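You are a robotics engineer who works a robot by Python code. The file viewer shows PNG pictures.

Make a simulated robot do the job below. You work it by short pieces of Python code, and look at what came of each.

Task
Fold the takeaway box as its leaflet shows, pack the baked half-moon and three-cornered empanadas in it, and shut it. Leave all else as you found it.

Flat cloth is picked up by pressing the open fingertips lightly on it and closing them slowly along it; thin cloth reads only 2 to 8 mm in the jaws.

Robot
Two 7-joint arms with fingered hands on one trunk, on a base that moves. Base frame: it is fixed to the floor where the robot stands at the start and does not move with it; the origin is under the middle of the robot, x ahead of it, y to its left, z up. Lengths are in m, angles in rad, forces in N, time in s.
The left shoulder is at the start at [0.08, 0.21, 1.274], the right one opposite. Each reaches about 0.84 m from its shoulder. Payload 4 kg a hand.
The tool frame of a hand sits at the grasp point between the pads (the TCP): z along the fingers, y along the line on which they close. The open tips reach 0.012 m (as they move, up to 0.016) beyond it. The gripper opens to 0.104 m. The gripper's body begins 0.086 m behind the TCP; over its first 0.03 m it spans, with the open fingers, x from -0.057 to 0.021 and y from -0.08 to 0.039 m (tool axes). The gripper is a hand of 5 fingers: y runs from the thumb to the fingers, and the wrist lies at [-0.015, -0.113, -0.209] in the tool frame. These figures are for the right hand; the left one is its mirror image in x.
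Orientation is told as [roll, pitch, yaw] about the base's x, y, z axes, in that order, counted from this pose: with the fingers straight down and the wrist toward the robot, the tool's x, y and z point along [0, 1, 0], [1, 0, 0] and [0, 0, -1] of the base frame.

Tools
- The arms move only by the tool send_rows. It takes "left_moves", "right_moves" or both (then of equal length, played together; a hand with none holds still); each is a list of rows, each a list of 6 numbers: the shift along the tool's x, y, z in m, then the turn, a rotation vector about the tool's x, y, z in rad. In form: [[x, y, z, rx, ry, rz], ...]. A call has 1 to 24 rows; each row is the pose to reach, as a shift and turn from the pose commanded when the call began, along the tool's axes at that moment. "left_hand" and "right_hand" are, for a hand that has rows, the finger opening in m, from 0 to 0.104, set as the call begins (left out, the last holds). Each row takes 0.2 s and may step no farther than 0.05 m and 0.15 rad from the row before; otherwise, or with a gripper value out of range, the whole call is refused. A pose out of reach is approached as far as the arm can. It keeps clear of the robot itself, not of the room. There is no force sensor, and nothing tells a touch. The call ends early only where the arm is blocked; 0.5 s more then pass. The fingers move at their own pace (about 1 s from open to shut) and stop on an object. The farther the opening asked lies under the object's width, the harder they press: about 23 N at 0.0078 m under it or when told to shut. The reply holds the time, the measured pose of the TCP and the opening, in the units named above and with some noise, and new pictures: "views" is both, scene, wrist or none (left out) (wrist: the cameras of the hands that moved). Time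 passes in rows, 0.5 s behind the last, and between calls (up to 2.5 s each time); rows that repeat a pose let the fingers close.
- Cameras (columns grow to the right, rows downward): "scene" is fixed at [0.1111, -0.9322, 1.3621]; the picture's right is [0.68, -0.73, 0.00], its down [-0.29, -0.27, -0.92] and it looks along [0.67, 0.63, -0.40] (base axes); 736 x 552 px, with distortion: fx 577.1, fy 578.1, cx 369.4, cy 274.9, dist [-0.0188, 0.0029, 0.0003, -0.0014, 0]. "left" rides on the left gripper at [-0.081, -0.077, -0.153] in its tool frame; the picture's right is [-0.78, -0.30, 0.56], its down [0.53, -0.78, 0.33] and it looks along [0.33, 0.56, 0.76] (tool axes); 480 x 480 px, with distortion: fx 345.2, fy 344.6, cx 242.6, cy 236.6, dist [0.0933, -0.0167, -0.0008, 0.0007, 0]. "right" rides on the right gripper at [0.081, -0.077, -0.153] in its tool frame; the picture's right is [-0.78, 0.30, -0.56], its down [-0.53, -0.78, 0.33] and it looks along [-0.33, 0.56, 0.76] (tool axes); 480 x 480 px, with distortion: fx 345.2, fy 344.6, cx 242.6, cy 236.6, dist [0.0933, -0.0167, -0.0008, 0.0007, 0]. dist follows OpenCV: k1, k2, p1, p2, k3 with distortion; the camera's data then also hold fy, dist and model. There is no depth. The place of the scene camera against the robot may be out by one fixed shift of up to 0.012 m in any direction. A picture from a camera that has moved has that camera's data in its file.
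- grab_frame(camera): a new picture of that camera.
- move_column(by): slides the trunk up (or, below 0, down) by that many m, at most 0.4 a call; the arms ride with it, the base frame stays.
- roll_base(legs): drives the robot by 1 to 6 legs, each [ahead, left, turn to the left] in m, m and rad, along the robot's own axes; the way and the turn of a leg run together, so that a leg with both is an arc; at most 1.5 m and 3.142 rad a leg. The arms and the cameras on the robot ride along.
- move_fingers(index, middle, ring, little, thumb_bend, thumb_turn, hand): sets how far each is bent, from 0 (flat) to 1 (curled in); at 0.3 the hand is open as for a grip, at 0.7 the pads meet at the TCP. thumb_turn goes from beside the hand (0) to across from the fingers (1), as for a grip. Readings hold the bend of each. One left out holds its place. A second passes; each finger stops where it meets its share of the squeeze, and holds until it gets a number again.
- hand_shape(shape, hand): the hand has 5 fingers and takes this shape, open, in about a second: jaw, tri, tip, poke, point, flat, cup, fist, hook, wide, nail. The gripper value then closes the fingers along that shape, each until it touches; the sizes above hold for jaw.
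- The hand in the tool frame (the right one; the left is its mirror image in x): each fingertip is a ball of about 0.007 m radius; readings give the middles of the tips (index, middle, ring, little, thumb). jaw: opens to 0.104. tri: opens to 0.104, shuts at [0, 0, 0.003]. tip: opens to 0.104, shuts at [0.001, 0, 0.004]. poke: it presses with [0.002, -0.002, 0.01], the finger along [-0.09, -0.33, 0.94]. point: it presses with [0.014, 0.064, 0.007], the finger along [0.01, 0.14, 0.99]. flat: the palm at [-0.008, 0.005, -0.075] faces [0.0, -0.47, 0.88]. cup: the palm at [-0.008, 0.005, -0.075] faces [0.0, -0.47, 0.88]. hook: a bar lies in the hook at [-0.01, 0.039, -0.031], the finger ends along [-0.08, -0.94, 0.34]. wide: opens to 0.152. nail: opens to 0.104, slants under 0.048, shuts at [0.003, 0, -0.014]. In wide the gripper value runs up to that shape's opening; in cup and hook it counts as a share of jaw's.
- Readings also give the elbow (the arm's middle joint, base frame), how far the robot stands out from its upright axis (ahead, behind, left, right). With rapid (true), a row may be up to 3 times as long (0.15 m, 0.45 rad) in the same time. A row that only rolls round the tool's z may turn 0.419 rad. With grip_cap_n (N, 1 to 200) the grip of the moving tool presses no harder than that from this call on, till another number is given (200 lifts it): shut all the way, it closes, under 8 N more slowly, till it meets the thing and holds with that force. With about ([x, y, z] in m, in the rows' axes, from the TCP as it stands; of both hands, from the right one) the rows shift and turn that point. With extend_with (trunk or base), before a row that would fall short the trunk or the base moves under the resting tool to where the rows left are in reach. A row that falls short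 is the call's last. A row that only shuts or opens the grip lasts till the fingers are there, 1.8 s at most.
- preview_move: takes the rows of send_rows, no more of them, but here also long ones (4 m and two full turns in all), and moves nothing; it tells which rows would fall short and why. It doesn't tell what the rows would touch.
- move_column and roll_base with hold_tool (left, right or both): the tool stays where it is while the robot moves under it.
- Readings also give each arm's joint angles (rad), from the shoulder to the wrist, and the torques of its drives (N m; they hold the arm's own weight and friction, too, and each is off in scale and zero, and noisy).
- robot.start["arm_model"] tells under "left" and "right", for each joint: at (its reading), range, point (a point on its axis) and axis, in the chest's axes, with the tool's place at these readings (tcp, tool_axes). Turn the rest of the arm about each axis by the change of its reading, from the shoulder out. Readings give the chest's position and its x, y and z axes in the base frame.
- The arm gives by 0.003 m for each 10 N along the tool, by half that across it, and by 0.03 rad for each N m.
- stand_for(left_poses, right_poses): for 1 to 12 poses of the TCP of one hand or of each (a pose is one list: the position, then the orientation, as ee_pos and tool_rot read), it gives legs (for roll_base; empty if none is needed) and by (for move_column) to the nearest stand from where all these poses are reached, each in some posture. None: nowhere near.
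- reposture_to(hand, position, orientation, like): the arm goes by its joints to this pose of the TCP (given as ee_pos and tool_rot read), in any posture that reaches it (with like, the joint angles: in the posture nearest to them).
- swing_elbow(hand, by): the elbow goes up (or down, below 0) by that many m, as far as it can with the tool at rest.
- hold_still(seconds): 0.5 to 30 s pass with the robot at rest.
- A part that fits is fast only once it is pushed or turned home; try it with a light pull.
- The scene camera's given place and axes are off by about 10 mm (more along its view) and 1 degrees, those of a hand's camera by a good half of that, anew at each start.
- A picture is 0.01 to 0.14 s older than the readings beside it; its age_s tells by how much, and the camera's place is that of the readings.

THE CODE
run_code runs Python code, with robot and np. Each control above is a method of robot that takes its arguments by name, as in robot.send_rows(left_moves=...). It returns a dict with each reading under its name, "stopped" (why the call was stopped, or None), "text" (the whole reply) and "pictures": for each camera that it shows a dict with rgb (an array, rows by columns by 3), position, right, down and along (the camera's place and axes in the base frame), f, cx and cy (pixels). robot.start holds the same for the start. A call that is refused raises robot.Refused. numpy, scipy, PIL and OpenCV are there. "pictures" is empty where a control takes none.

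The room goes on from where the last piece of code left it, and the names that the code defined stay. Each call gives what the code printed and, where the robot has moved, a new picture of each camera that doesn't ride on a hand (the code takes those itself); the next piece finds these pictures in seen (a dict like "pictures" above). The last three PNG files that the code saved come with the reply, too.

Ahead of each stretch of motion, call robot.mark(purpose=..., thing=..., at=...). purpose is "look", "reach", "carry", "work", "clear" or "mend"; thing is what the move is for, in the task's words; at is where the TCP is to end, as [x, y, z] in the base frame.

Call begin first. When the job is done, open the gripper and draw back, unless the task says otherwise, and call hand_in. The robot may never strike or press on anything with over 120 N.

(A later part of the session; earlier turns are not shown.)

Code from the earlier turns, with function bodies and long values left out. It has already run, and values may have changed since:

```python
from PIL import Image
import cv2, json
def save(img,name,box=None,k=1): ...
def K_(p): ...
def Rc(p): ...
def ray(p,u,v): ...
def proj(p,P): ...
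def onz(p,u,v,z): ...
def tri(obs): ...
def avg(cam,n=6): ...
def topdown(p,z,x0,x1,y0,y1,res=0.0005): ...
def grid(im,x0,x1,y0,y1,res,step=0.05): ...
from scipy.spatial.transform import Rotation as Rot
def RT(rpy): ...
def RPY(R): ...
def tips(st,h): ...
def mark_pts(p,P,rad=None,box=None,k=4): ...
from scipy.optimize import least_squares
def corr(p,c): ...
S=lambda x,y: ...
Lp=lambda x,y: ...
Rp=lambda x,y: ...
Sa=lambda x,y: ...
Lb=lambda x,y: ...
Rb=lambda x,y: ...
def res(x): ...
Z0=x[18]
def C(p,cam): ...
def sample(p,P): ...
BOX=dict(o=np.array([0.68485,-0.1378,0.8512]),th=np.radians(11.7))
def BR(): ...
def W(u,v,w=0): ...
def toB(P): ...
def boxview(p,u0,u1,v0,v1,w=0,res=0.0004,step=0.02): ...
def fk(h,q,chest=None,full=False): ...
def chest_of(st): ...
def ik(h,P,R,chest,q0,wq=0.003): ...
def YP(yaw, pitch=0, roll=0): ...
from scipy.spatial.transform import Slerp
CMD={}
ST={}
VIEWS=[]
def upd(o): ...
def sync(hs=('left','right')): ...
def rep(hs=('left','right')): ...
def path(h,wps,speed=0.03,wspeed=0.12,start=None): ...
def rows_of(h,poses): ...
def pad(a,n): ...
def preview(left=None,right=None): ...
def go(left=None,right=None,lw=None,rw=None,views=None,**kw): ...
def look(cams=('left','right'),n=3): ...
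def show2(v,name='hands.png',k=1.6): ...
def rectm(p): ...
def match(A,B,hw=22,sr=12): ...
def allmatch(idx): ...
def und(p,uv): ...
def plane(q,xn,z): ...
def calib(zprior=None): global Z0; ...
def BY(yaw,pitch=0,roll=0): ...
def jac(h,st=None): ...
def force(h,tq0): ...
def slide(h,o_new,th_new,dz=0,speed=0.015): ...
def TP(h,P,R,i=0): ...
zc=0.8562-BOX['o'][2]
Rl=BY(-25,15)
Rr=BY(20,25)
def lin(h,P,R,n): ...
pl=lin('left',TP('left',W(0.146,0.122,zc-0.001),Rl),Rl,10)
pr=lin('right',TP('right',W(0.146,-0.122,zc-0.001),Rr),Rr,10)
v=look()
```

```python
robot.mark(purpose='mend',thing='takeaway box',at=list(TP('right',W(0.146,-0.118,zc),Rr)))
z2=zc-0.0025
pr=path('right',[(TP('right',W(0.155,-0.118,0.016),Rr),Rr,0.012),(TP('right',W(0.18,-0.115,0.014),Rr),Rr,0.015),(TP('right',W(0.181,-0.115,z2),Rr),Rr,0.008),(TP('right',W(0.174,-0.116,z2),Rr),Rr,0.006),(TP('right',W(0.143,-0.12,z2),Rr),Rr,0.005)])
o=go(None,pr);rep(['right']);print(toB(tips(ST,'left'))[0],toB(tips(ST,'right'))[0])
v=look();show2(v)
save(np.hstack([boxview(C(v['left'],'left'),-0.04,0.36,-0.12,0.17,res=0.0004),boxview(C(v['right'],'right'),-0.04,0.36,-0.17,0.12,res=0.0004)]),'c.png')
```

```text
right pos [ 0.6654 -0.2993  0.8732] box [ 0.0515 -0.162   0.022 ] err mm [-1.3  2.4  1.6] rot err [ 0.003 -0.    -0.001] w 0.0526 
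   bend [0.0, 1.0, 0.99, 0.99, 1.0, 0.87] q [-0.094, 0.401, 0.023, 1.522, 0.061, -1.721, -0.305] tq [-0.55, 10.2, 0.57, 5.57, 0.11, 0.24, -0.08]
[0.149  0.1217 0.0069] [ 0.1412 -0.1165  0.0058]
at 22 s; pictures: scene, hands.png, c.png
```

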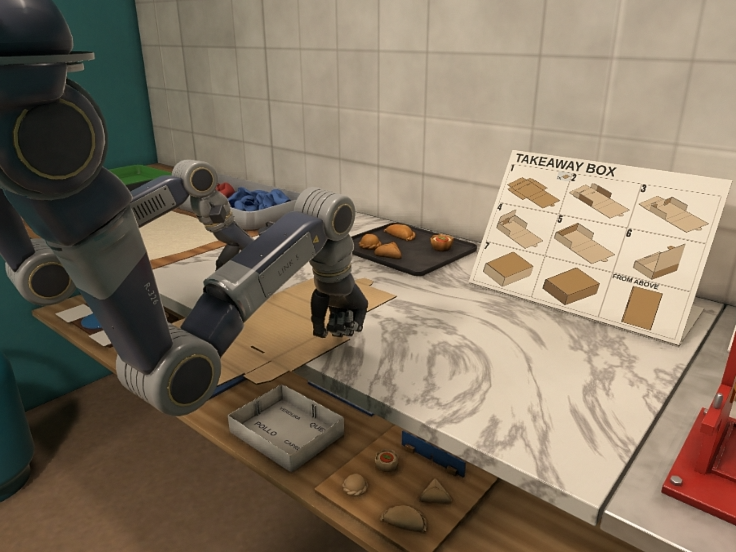

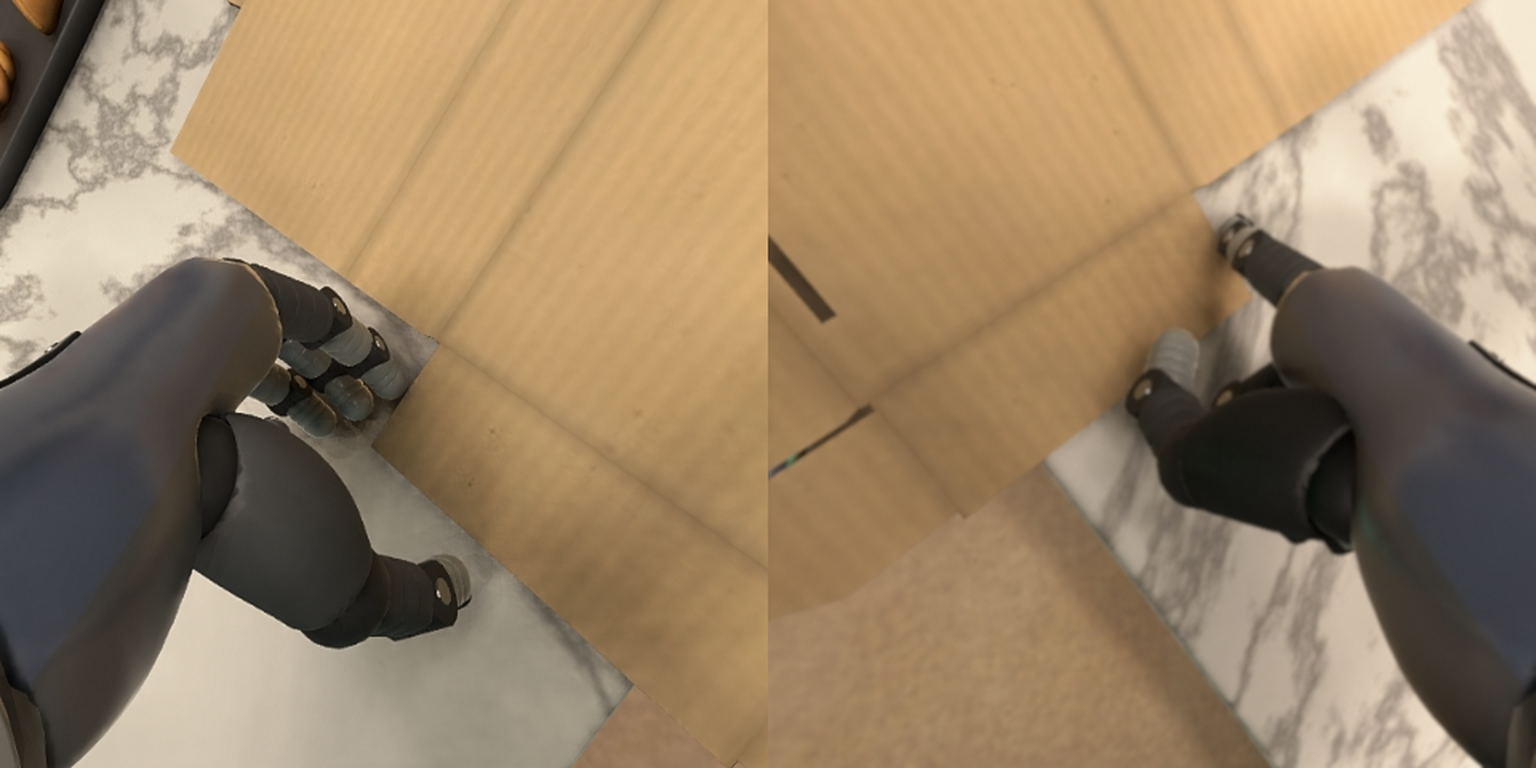

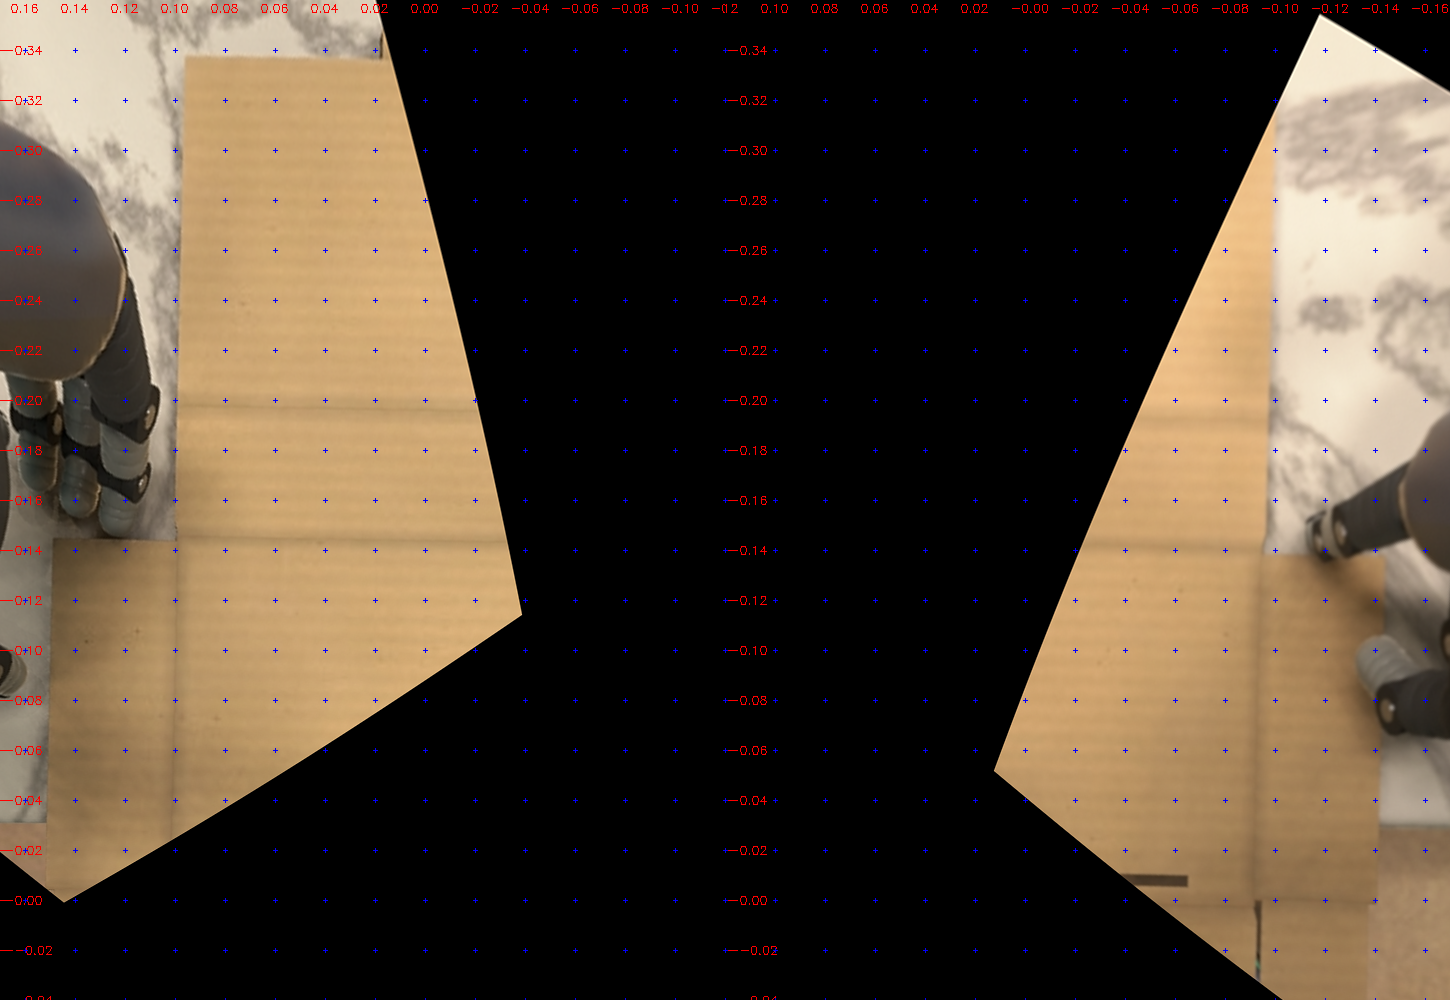

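```python
BOX['o']=W(-0.0005,0.005,0);BOX['th']-=np.radians(1.1)
Rh=BY(-45);Rf=BY(50,5,-12)
hold=W(0.085,0.0,0);hold[2]=0.8595
pl=path('left',[(CMD['left'][0]+[0.003,0,0.02],None,0.02),(hold+[0,0.01,0.03],Rh),(hold,Rh,0.01)])
def RI(u,v,w,R): return TP('right',W(u,v,w),R)
pr=path('right',[(CMD['right'][0]+[0.003,-0.004,0.02],None,0.02),(RI(0.02,-0.18,0.035,Rf),Rf),(RI(0.008,-0.172,-0.015,Rf),Rf,0.02),(RI(0.015,-0.134,-0.022,Rf),Rf,0.015)])
preview(pl,pr)
robot.mark(purpose='reach',thing='takeaway box',at=list(pr[-1][0]))
o=go(pl,pr);rep();print(toB(tips(ST,'left')),toB(tips(ST,'right')))
v=look();show2(v)
save(np.hstack([boxview(C(v['left'],'left'),-0.08,0.2,-0.17,0.12,res=0.0004),boxview(C(v['right'],'right'),-0.08,0.2,-0.19,0.1,res=0.0004)]),'c.png')
```

```text
left 9 every row is in reach
left fingertips at the last pose, as now bent (base frame): [[0.712, -0.162, 0.856], [0.724, -0.15, 0.856], [0.736, -0.139, 0.86], [0.744, -0.127, 0.871], [0.662, -0.106, 0.857]]
right 12 every row is in reach
right fingertips at the last pose, as now bent (base frame): [[0.625, -0.266, 0.83], [0.573, -0.355, 0.873], [0.583, -0.366, 0.881], [0.591, -0.372, 0.888], [0.578, -0.314, 0.833]]
left pos [ 0.6912 -0.1327  0.866 ] box [ 0.086  -0.0002  0.0148] err mm [ 1.  -0.2  6.5] rot err [-0.002 -0.006 -0.   ] w 0.0608 
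   bend [0.47, 0.47, 0.47, 0.47, 0.46, 1.0] q [-0.154, 0.298, -0.223, 1.524, 0.307, -1.206, -0.391] tq [-0.74, 4.1, 0.03, 1.66, -0.19, -0.03, -0.07]
right pos [ 0.574  -0.3563  0.8159] box [-0.0378 -0.2202 -0.0353] err mm [-2.6  0.9  2.3] rot err [ 0.003  0.006 -0.003] w 0.0514 
   bend [0.0, 1.0, 0.99, 0.99, 1.0, 0.87] q [0.168, -0.201, 0.103, 1.869, 0.475, -1.292, -1.279] tq [-1.1, 4.72, -0.08, 7.14, 1.43, 0.98, 0.01]
[[ 0.1082 -0.0309  0.0108]
 [ 0.12   -0.0181  0.0109]
 [ 0.1318 -0.0079  0.0144]
 [ 0.1416  0.0034  0.0265]
 [ 0.0588  0.0274  0.0115]] [[ 0.0134 -0.134  -0.0217]
 [-0.0402 -0.2206  0.0233]
 [-0.0315 -0.231   0.0302]
 [-0.0223 -0.238   0.037 ]
 [-0.0351 -0.1807 -0.0179]]
at 25 s; pictures: scene, hands.png, c.png
```

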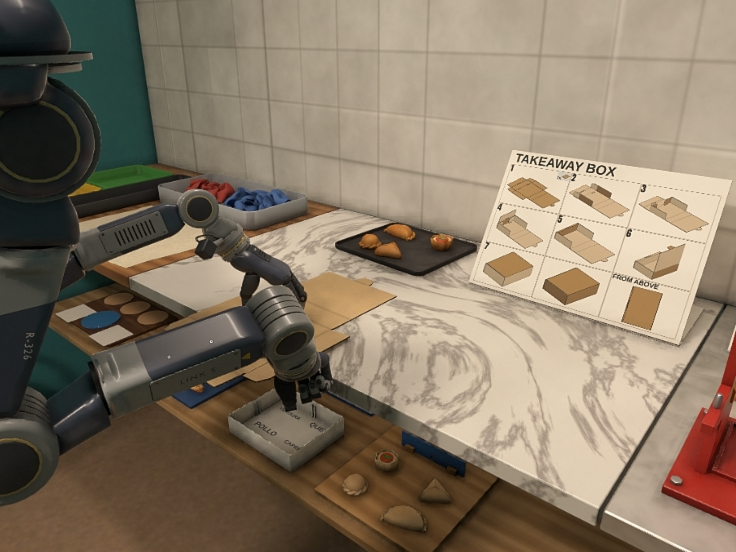

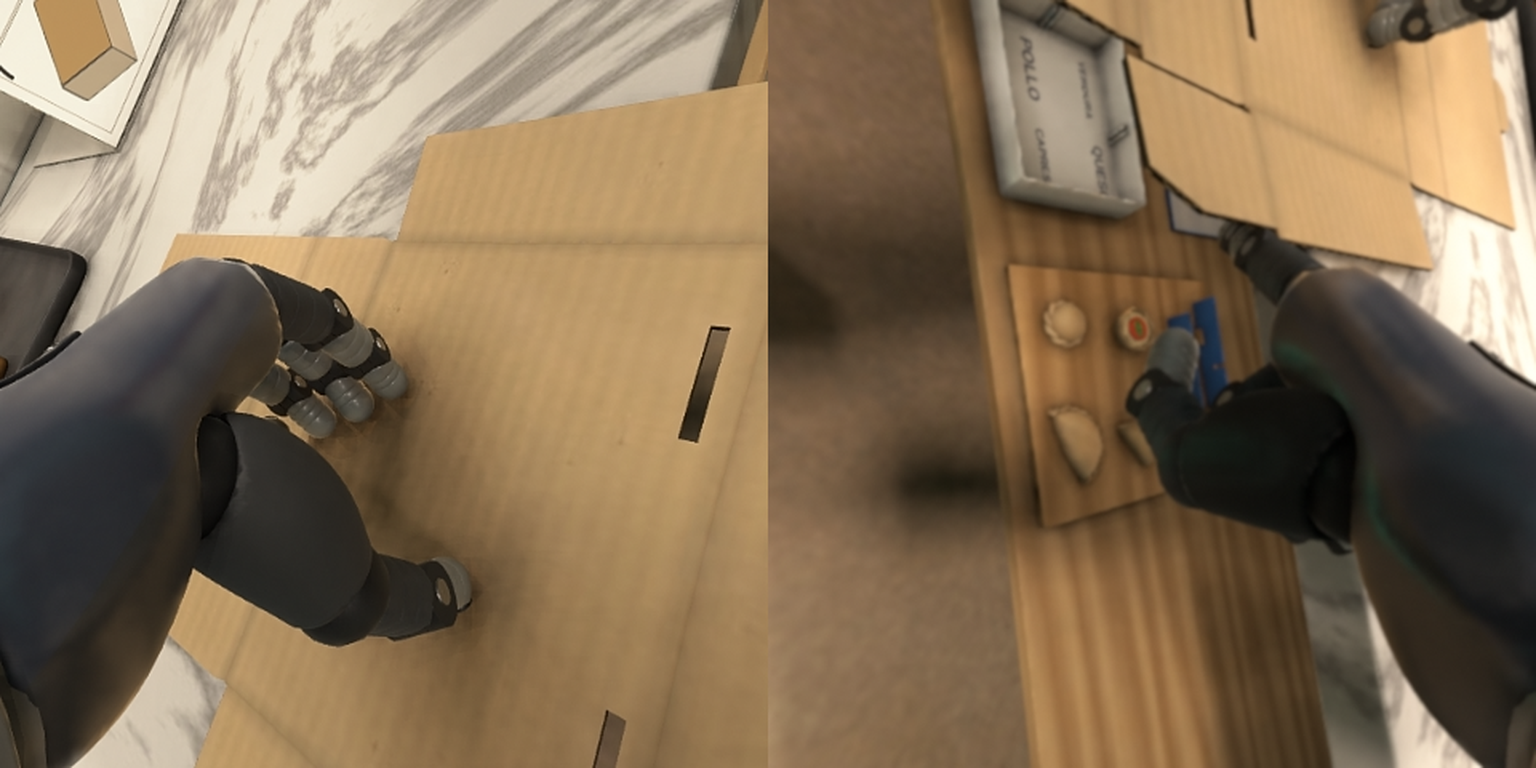

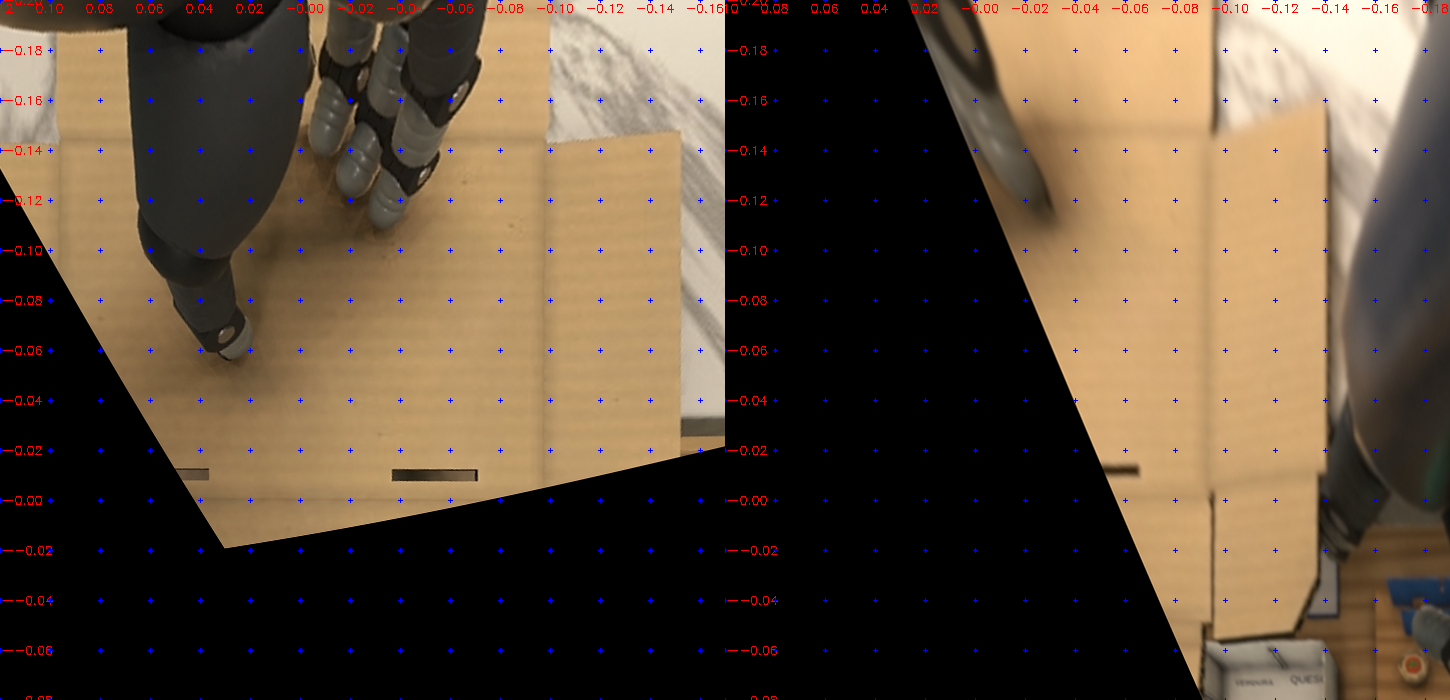

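```python
def side_tip(sg,phi,u=0.014,rho=0.034,d=0.0085):
    f=np.radians(phi);return W(u,sg*(0.096+rho*np.cos(f)+d*np.sin(f)),-0.001+rho*np.sin(f)-d*np.cos(f))
wp=[(TP('right',side_tip(-1,f,u=0.015+0.012*min(1,max(0,f-30)/60)),Rf),Rf,0.009) for f in (0,20,40,60,80,95,110)]
pr=path('right',wp)
robot.mark(purpose='work',thing='side wall of the takeaway box',at=list(pr[-1][0]))
o=go(None,pr);rep();print(toB(tips(ST,'right'))[0])
va=look();show2(va,'a.png')
pr=path('right',[(RI(0.025,-0.135,0.036,Rf),Rf,0.015)])
robot.mark(purpose='clear',thing='side wall of the takeaway box',at=list(pr[-1][0]))
o=go(None,pr);rep(['right']);v=look();show2(v,'b.png')
```

```text
left pos [ 0.6916 -0.1328  0.8658] box [ 0.0864 -0.0003  0.0146] err mm [ 1.4 -0.3  6.3] rot err [-0.001 -0.007  0.002] w 0.0549 
   bend [0.49, 0.48, 0.47, 0.48, 0.5, 1.0] q [-0.154, 0.3, -0.223, 1.524, 0.305, -1.208, -0.389] tq [-0.93, 3.68, 0.05, 2.33, -0.15, 0.0, -0.05]
right pos [ 0.5877 -0.314   0.8748] box [-0.0229 -0.1784  0.0236] err mm [1.  0.4 3.4] rot err [ 0.002 -0.002 -0.011] w 0.0498 
   bend [0.0, 1.0, 0.99, 0.99, 1.0, 0.87] q [0.089, -0.129, 0.003, 2.016, 0.367, -1.412, -1.03] tq [-1.46, 3.44, -0.68, 6.44, 1.59, 0.66, -0.11]
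[ 0.0255 -0.0935  0.0359]
right pos [ 0.5903 -0.3537  0.8755] box [-0.0214 -0.2181  0.0243] err mm [0.9 2.3 0.3] rot err [0.003 0.001 0.   ] w 0.0554 
   bend [0.0, 1.0, 0.99, 0.99, 1.0, 0.87] q [0.161, -0.086, 0.099, 1.99, 0.445, -1.496, -1.171] tq [-1.0, 4.21, 0.17, 6.91, 0.9, 0.7, 0.04]
at 29 s; pictures: scene, a.png, b.png
```

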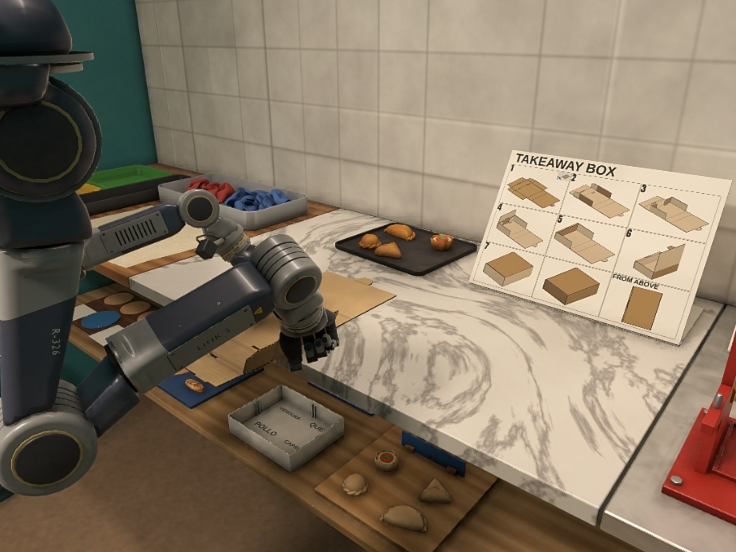

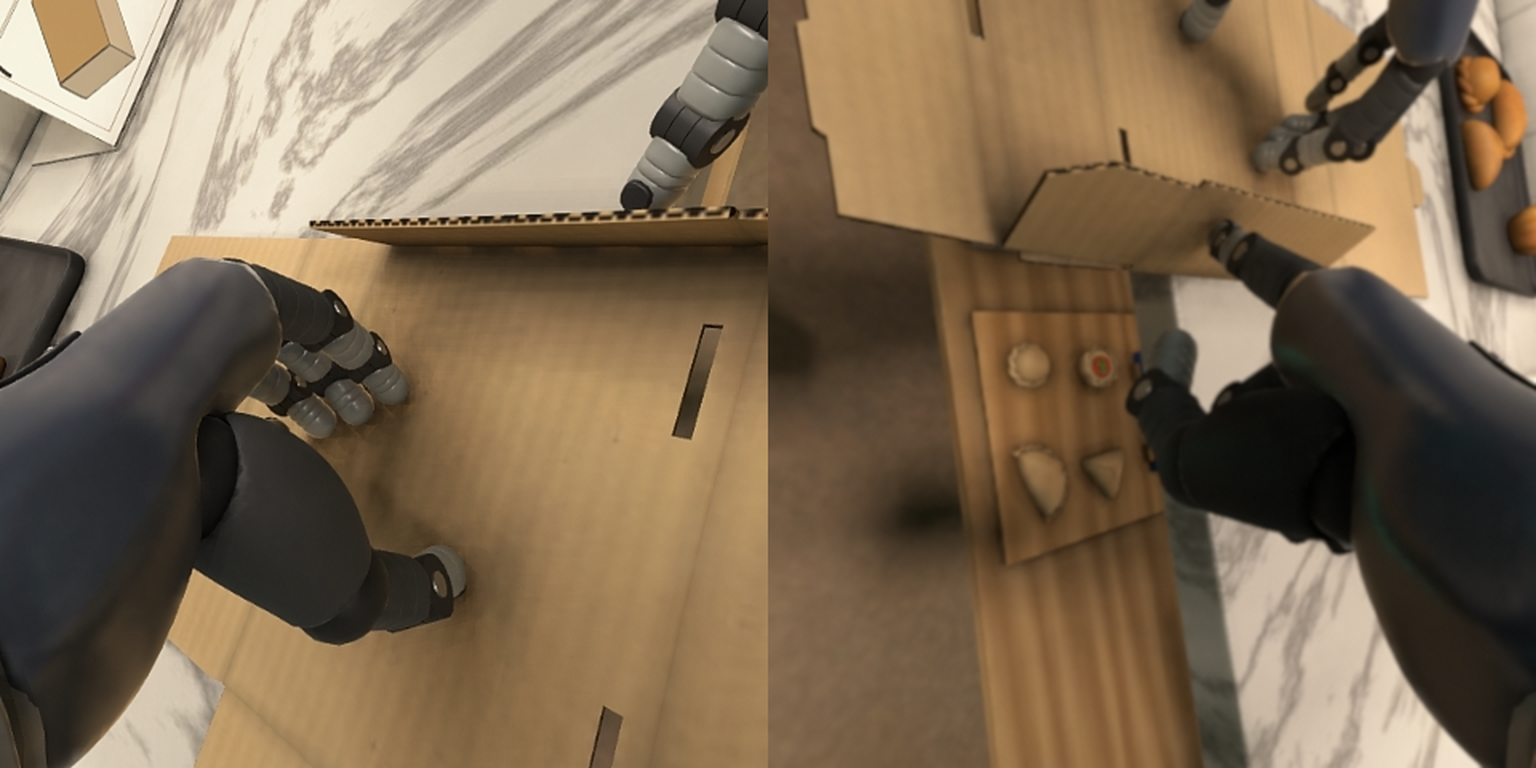

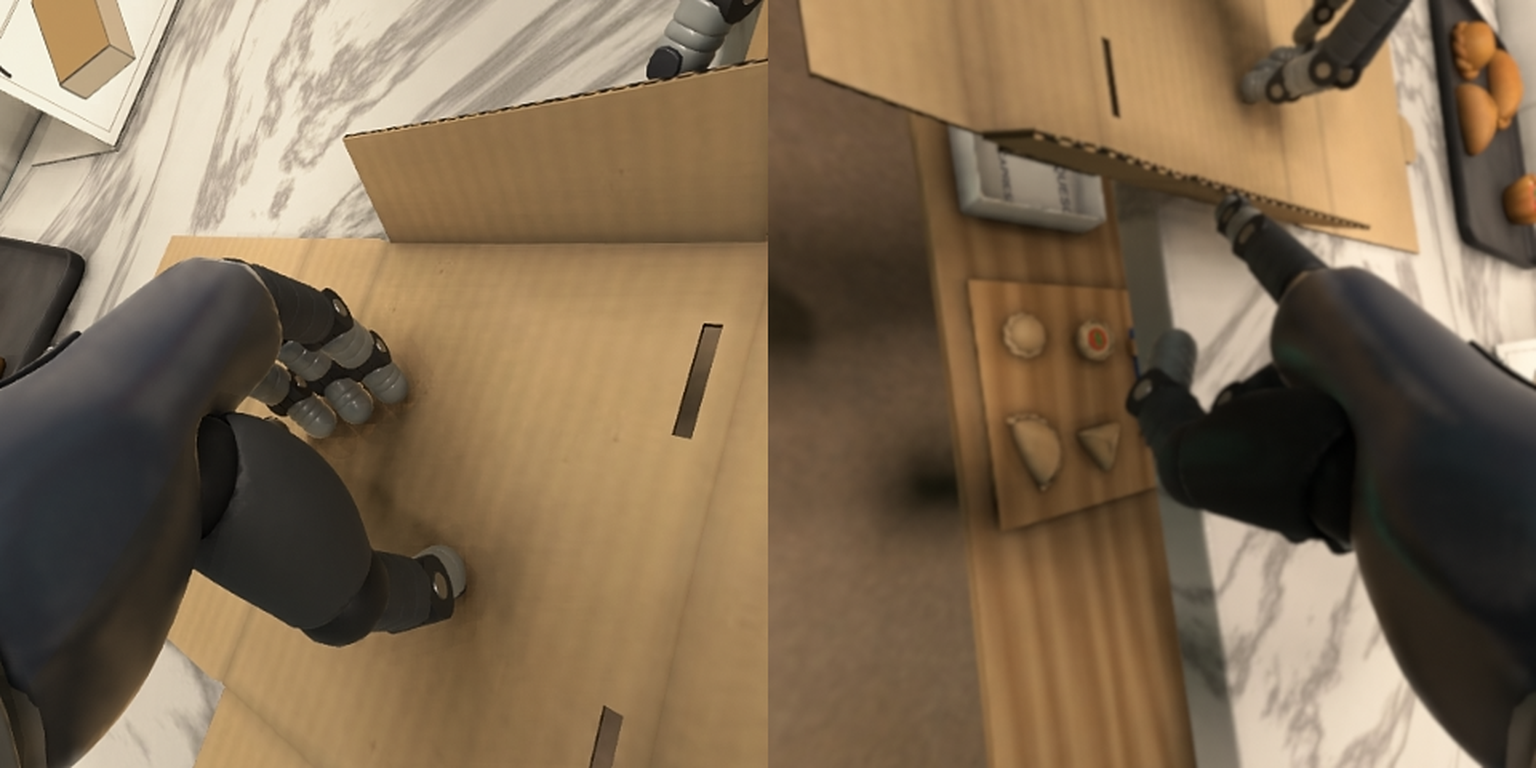

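```python
ANG=dict(aL=0,aR=0,eL=0,eR=0,f1=0,f2=0,f3=0,b1=0,b2=0,t=0)
def model(**kw):
    A={k:np.radians(v) for k,v in {**ANG,**kw}.items()};M={}
    hw=0.096;D=0.1435
    M['base']=np.array([[0,hw,0],[0,-hw,0],[D,-hw,0],[D,hw,0]])
    for sg in(1,-1): M['slot%d'%sg]=np.array([[0.0075,sg*.036,0],[0.0075,sg*.07,0],[0.012,sg*.07,0],[0.012,sg*.036,0]])
    for sg,k in((1,'L'),(-1,'R')):
        a=A['a'+k];e=np.array([0,sg*np.cos(a),np.sin(a)]);n=np.array([0,-sg*np.sin(a),np.cos(a)]);h=np.array([0.0025,sg*hw,0]);U=np.array([1.,0,0])
        M['wall'+k]=np.array([h,h+0.0495*e,h+0.0495*e+0.1395*U,h+0.1395*U])
        g=-U*np.cos(A['e'+k])+n*np.sin(A['e'+k])
        M['ear'+k]=np.array([h+0.003*e,h+0.0465*e,h+0.0465*e+0.039*g,h+0.036*e+0.059*g,h+0.003*e+0.059*g])
    def chain(p,sg,segs):
        a=0
        for name,da,L,w0 in segs:
            a+=da;q=p+L*np.array([sg*np.cos(a),0,np.sin(a)]);V=np.array([0,w0,0]);M[name]=np.array([p+V,p-V,q-V,q+V]);p=q
    chain(np.zeros(3),-1,[('front',A['f1'],0.049,0.0975),('strip',A['f2'],0.0095,0.094),('inner',A['f3'],0.047,0.0925)])
    chain(np.array([D,0,0]),1,[('back',A['b1'],0.051,0.098),('lid',A['b2'],0.139,0.098),('tab',A['t'],0.027,0.02)])
    return M
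def overlay(p,k=2,box=None,only=None,**kw):
    q=C(p,p['cam']);im=Image.fromarray(p['rgb']);box=box or (0,0,im.width,im.height)
    im=np.array(im.crop(box).resize((int((box[2]-box[0])*k),int((box[3]-box[1])*k)),Image.LANCZOS))
    for n,poly in model(**kw).items():
        if only and n not in only: continue
        for a,b in zip(poly,np.roll(poly,-1,0)):
            P=np.linspace(a,b,14)@BR().T+BOX['o'];Q=(P-q['position'])@Rc(q).T
            ok=(Q[:,2]>0.02)&(np.hypot(Q[:,0],Q[:,1])<1.15*Q[:,2])
            if ok.sum()>1: cv2.polylines(im,[(((proj(q,P[ok])+.5-box[:2])*k)*8).astype(np.int32)],False,(0,255,255),1,cv2.LINE_AA,3)
    return im
def fitang(keys,obs,x0):
    def f(x):
        M=model(**dict(zip(keys,x)));return np.concatenate([proj(C(p,p['cam']),W(*M[n][i]))[0]-np.array(uv) for p,n,i,uv in obs])
    so=least_squares(f,x0);print(dict(zip(keys,so.x.round(1))),so.fun.round(1));return so.x
allmatch(range(len(VIEWS)));calib((0.852,0.001));BOX['o'][2]=Z0
hl=lambda x,y:(x/1.6-.5,y/1.6-.5);hr=lambda x,y:((x-768)/1.6-.5,y/1.6-.5)
fitang(['aR'],[(va['left'],'wallR',2,hl(311,225)),(va['right'],'wallR',2,hr(1374,228)),(va['right'],'wallR',1,hr(1203,182))],[100])
a=fitang(['aR'],[(v['left'],'wallR',2,hl(344,137)),(v['right'],'wallR',2,hr(1369,226))],[80])
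ANG['aR']=a[0]
save(np.hstack([overlay(v['left'],1.6),overlay(v['right'],1.6)]),'a.png')
```

```text
{(0, 1): 75, (0, 2): 113, (0, 3): 12, (0, 4): 98, (1, 3): 22, (2, 4): 80, (0, 5): 20, (2, 5): 14, (4, 5): 13, (0, 6): 16, (0, 7): 36, (0, 8): 96, (0, 9): 88, (0, 10): 220, (0, 11): 6, (0, 12): 9, (0, 13): 3, (0, 14): 12, (0, 15): 3, (0, 16): 9, (0, 17): 39, (0, 18): 6, (0, 19): 35, (0, 20): 6, (0, 21): 33, (0, 22): 8, (1, 10): 3, (1, 11): 5, (1, 13): 2, (1, 15): 2, (2, 6): 11, (2, 7): 30, (2, 8): 79, (2, 9): 77, (2, 10): 97, (2, 12): 6, (2, 14): 10, (2, 16): 7, (2, 17): 29, (2, 18): 5, (2, 19): 29, (2, 21): 26, (3, 10): 2, (3, 11): 1, (3, 13): 1, (3, 15): 1, (4, 6): 11, (4, 7): 31, (4, 8): 100, (4, 9): 90, (4, 10): 94, (4, 12): 6, (4, 14): 12, (4, 16): 9, (4, 17): 32, (4, 18): 6, (4, 19): 32, (4, 20): 4, (4, 21): 29, (4, 22): 2, (5, 6): 16, (5, 7): 17, (5, 8): 14, (5, 9): 14, (5, 10): 18, (5, 12): 2, (5, 14): 9, (5, 16): 7, (5, 17): 15, (5, 18): 5, (5, 19): 15, (5, 20): 1, (5, 21): 15, (5, 22): 1, (6, 7): 13, (6, 8): 10, (6, 9): 10, (6, 10): 14, (6, 12): 3, (6, 14): 7, (6, 16): 5, (6, 17): 12, (6, 18): 6, (6, 19): 11, (6, 21): 11, (6, 22): 1, (7, 8): 32, (7, 9): 33, (7, 10): 38, (7, 12): 7, (7, 14): 9, (7, 16): 6, (7, 17): 40, (7, 18): 5, (7, 19): 37, (7, 21): 34, (7, 22): 2, (8, 9): 90, (8, 10): 95, (8, 12): 6, (8, 14): 12, (8, 16): 9, (8, 17): 32, (8, 18): 6, (8, 19): 32, (8, 20): 4, (8, 21): 28, (8, 22): 2, (9, 10): 88, (9, 12): 5, (9, 14): 10, (9, 16): 8, (9, 17): 34, (9, 18): 6, (9, 19): 34, (9, 20): 1, (9, 21): 31, (10, 12): 9, (10, 14): 12, (10, 16): 9, (10, 17): 38, (10, 18): 6, (10, 19): 35, (10, 20): 6, (10, 21): 33, (10, 22): 8, (11, 13): 1, (11, 15): 1, (12, 17): 5, (12, 19): 3, (12, 20): 1, (12, 21): 2, (12, 22): 1, (13, 15): 14, (13, 22): 2, (14, 16): 12, (14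, 17): 12, (14, 18): 7, (14, 19): 12, (14, 20): 1, (14, 21): 11, (14, 22): 1, (15, 22): 2, (16, 17): 11, (16, 18): 6, (16, 19): 11, (16, 20): 1, (16, 21): 9, (17, 18): 9, (17, 19): 51, (17, 20): 2, (17, 21): 42, (17, 22): 2, (18, 19): 8, (18, 20): 3, (18, 21): 6, (18, 22): 4, (19, 21): 43, (20, 22): 4}
[[-0.0144 -0.0003  0.0233 -0.0055 -0.0071 -0.0051]
 [-0.0032  0.0022 -0.0046  0.0053  0.0052 -0.0047]
 [ 0.0024  0.0022 -0.0072  0.0016 -0.0146  0.0089]] z 0.851883258577946 +- 0.0007588533652218414 cost 526.1189963194015 7127
sd [[0.0015 0.001  0.002  0.0005 0.0016 0.0007]
 [0.0009 0.0007 0.0008 0.0012 0.001  0.0014]
 [0.0007 0.0007 0.0009 0.0012 0.0009 0.0014]]
{'aR': np.float64(112.0)} [-4.5 -1.8  0.   0.3 -0.9 -1.5]
{'aR': np.float64(67.0)} [-3.3 -1.5  1.2  1.6]
at 29 s; pictures: a.png
```

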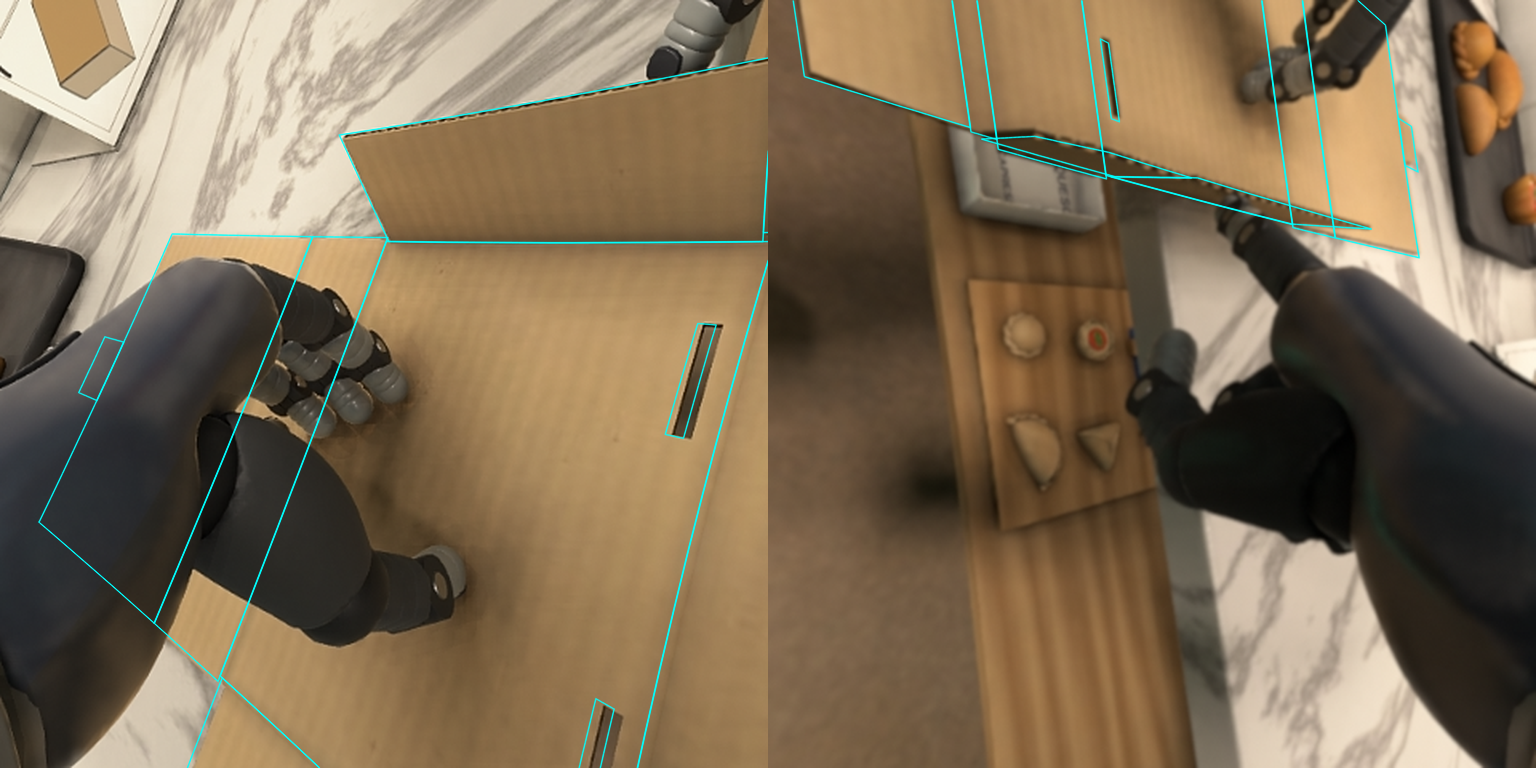

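```python
wp=[(TP('right',side_tip(-1,f,u=0.027,rho=0.035),Rf),Rf,0.012) for f in (90,110,125,138)]
pr=path('right',wp)
robot.mark(purpose='work',thing='side wall of the takeaway box',at=list(pr[-1][0]))
o=go(None,pr);rep();print(toB(tips(ST,'right'))[0])
va=look();show2(va,'a.png')
pr=path('right',[(RI(0.027,-0.098,0.036,Rf),Rf,0.015),(RI(0.025,-0.122,0.038,Rf),Rf,0.015)])
robot.mark(purpose='clear',thing='side wall of the takeaway box',at=list(pr[-1][0]))
o=go(None,pr);v=look()
save(np.hstack([overlay(v['left'],1.6,aR=90),overlay(v['right'],1.6,aR=90)]),'b.png')
```

```text
left pos [ 0.6916 -0.1325  0.8656] box [ 0.0864 -0.      0.0137] err mm [1.4 0.  6.1] rot err [-0.003 -0.004 -0.002] w 0.0567 
   bend [0.48, 0.48, 0.47, 0.48, 0.5, 1.0] q [-0.154, 0.3, -0.225, 1.524, 0.307, -1.208, -0.391] tq [0.1, 3.94, 0.61, 1.94, -0.16, 0.05, -0.09]
right pos [ 0.589  -0.3026  0.8653] box [-0.0212 -0.167   0.0134] err mm [-0.4  3.3  2. ] rot err [ 0.012 -0.005 -0.002] w 0.0542 
   bend [0.0, 1.0, 0.99, 0.99, 1.0, 0.87] q [0.07, -0.138, -0.012, 1.99, 0.361, -1.368, -1.016] tq [-0.7, 4.21, 0.32, 6.14, 0.56, 0.73, -0.03]
[ 0.0273 -0.0753  0.0316]
at 33 s; pictures: scene, a.png, b.png
```

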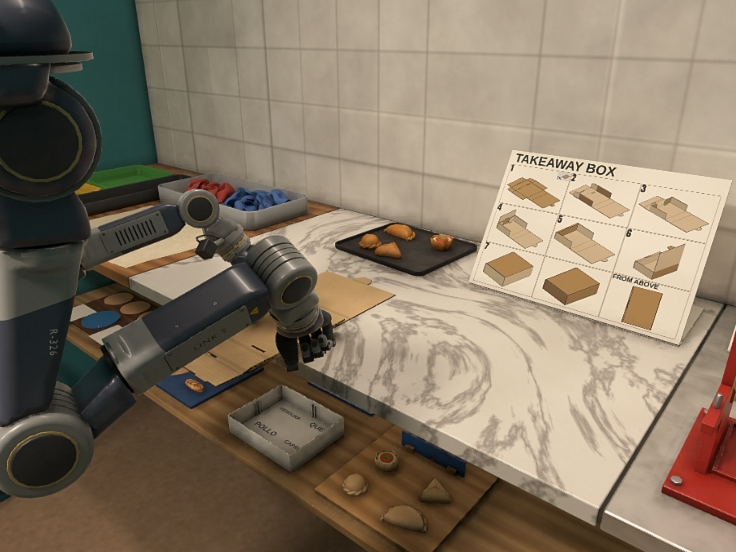

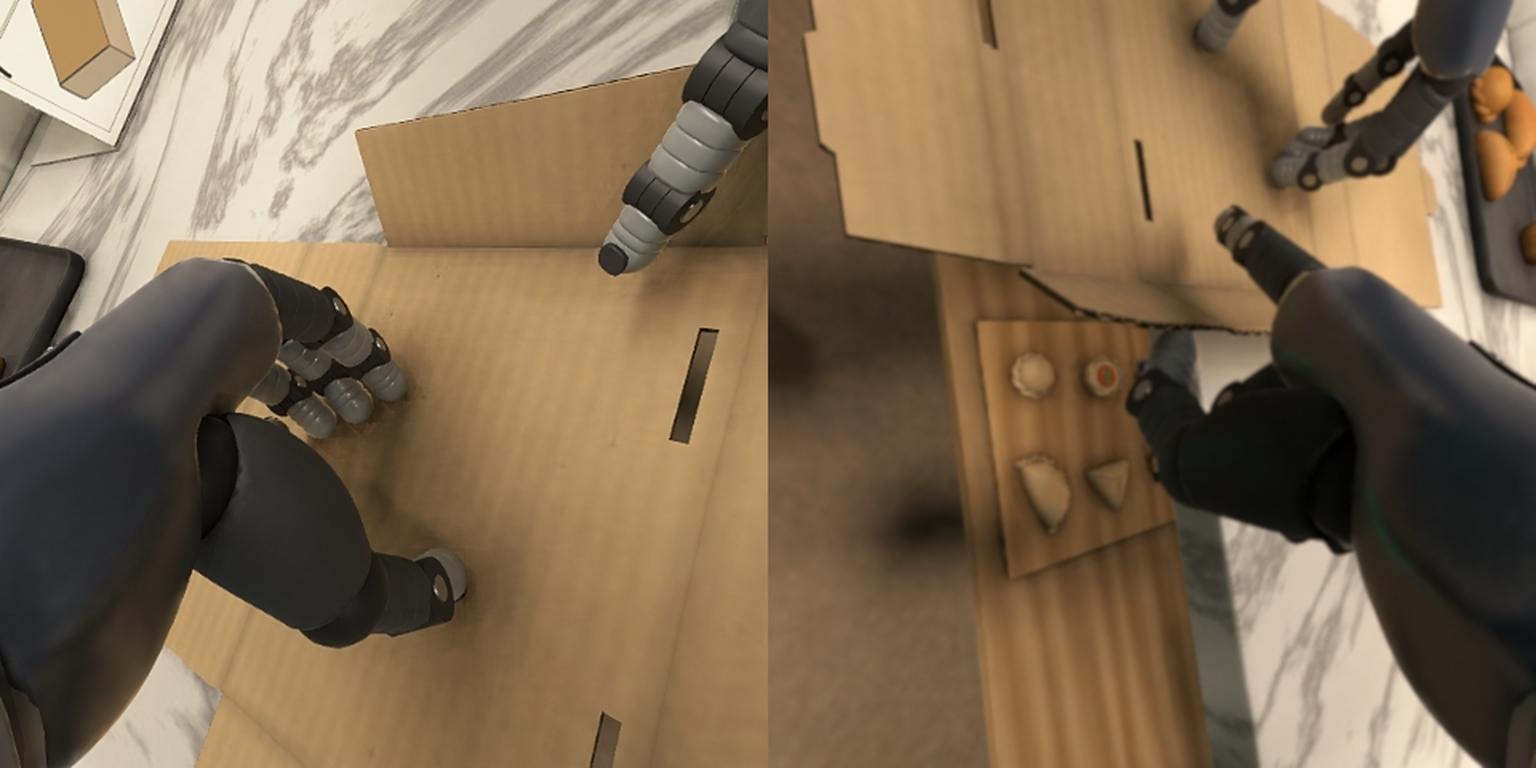

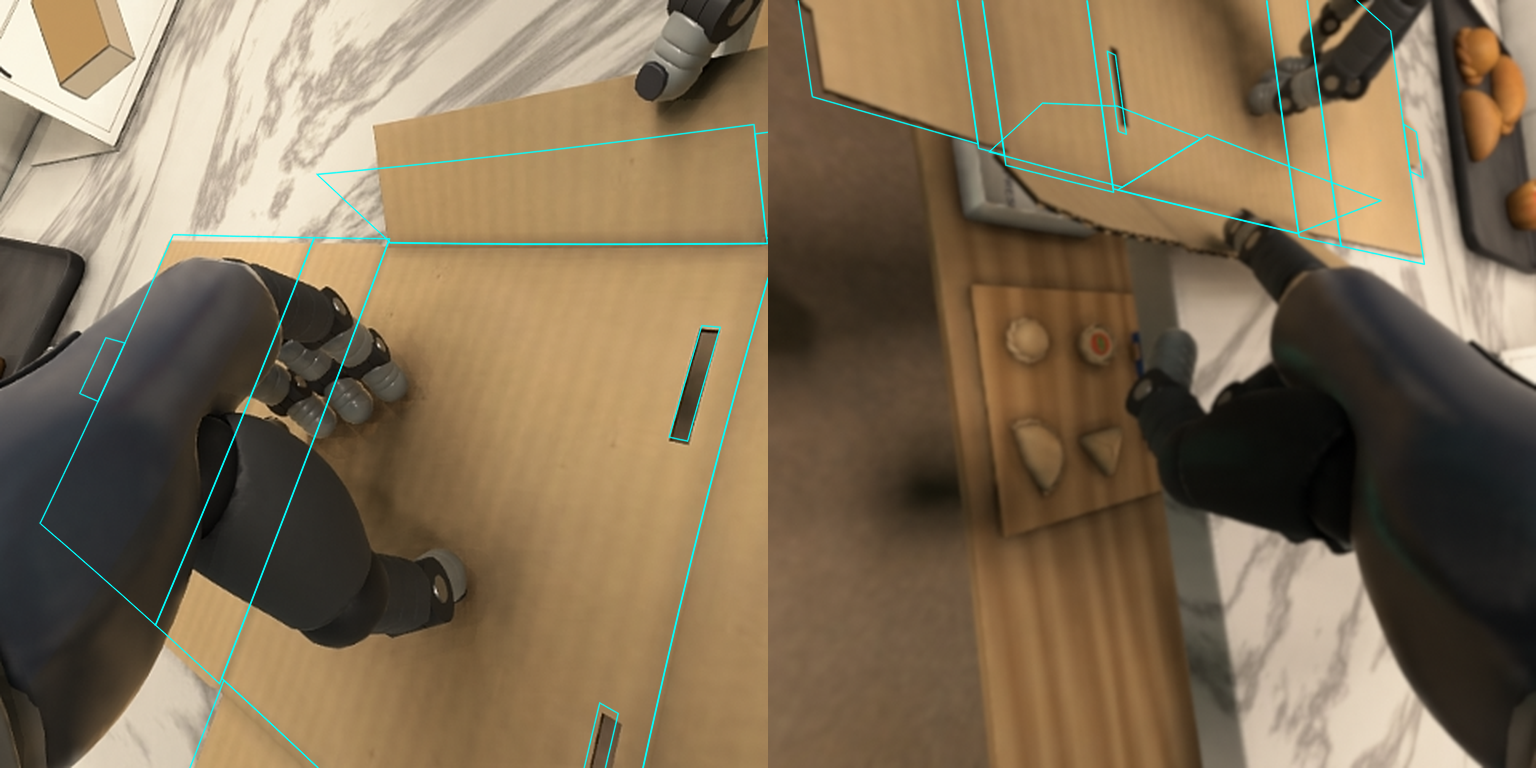

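```python
fitang(['aR'],[(va['left'],'wallR',2,hl(356,131))],[60])
fitang(['aR'],[(v['left'],'wallR',2,hl(373,127))],[40])
vb=look();print(ST['clock'],toB(tips(ST,'right'))[0])
save(np.hstack([overlay(vb['left'],1.6,aR=35),overlay(vb['right'],1.6,aR=35)]),'b.png')
save(np.hstack([mark_pts(C(p,'left'),tips(ST,'right')[0],0.0075,(340,0,480,140),5) for p in (v['left'],vb['left'])]),'a.png')
```

```text
{'aR': np.float64(57.9)} [-2.  -3.2]
{'aR': np.float64(44.4)} [-0.9 -5. ]
32.6 [ 0.0274 -0.1237  0.0391]
at 33 s; pictures: b.png, a.png
```

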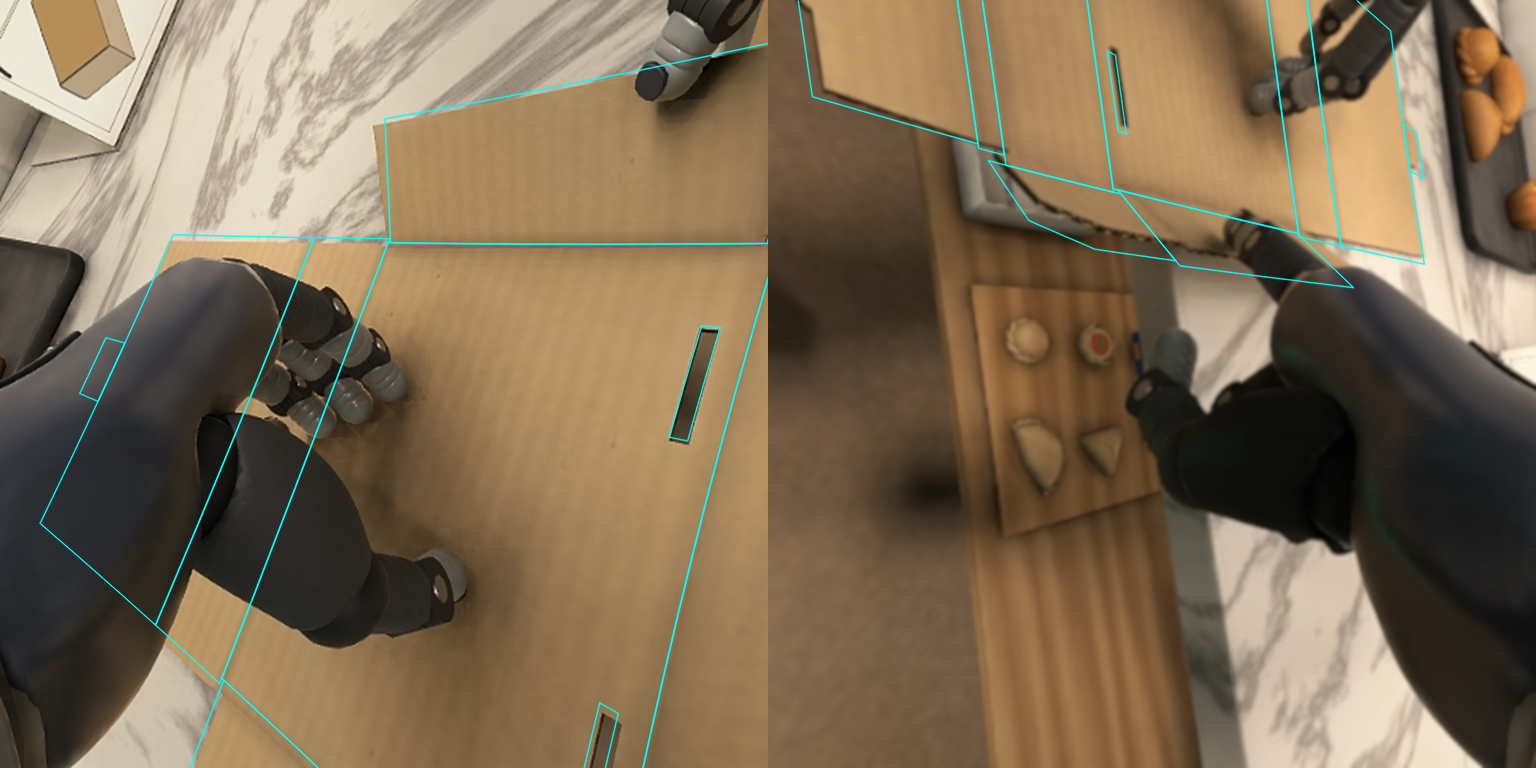

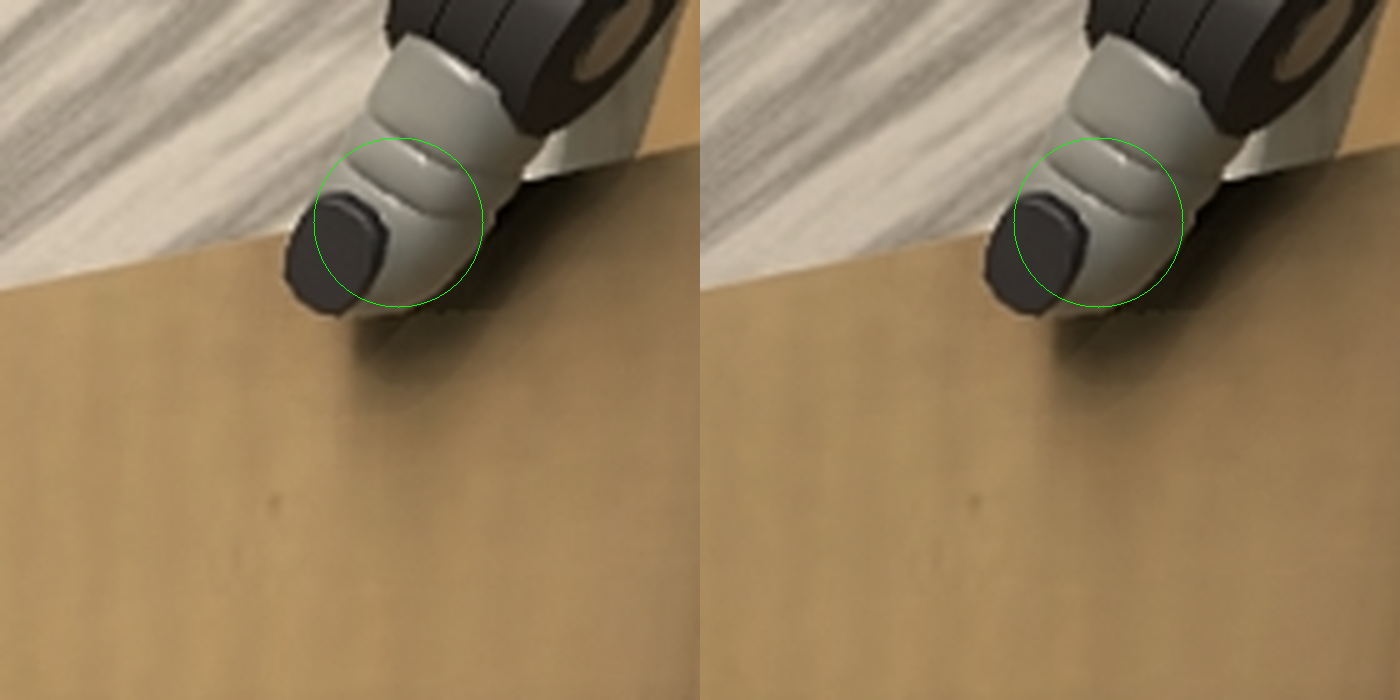

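```python
pr=path('right',[(RI(0.025,-0.118,0.064,Rf),Rf,0.015),(RI(0.022,-0.152,0.06,Rf),Rf,0.02),(RI(0.02,-0.152,0.024,Rf),Rf,0.02)])
robot.mark(purpose='mend',thing='side wall of the takeaway box',at=list(pr[-1][0]))
o=go(None,pr);v=look();print(ST['clock'],toB(tips(ST,'right'))[0])
save(np.hstack([overlay(v['left'],1.6,aR=67),overlay(v['right'],1.6,aR=67)]),'b.png')
```

```text
34.3 [ 0.0185 -0.1529  0.0225]
at 34 s; pictures: scene, b.png
```

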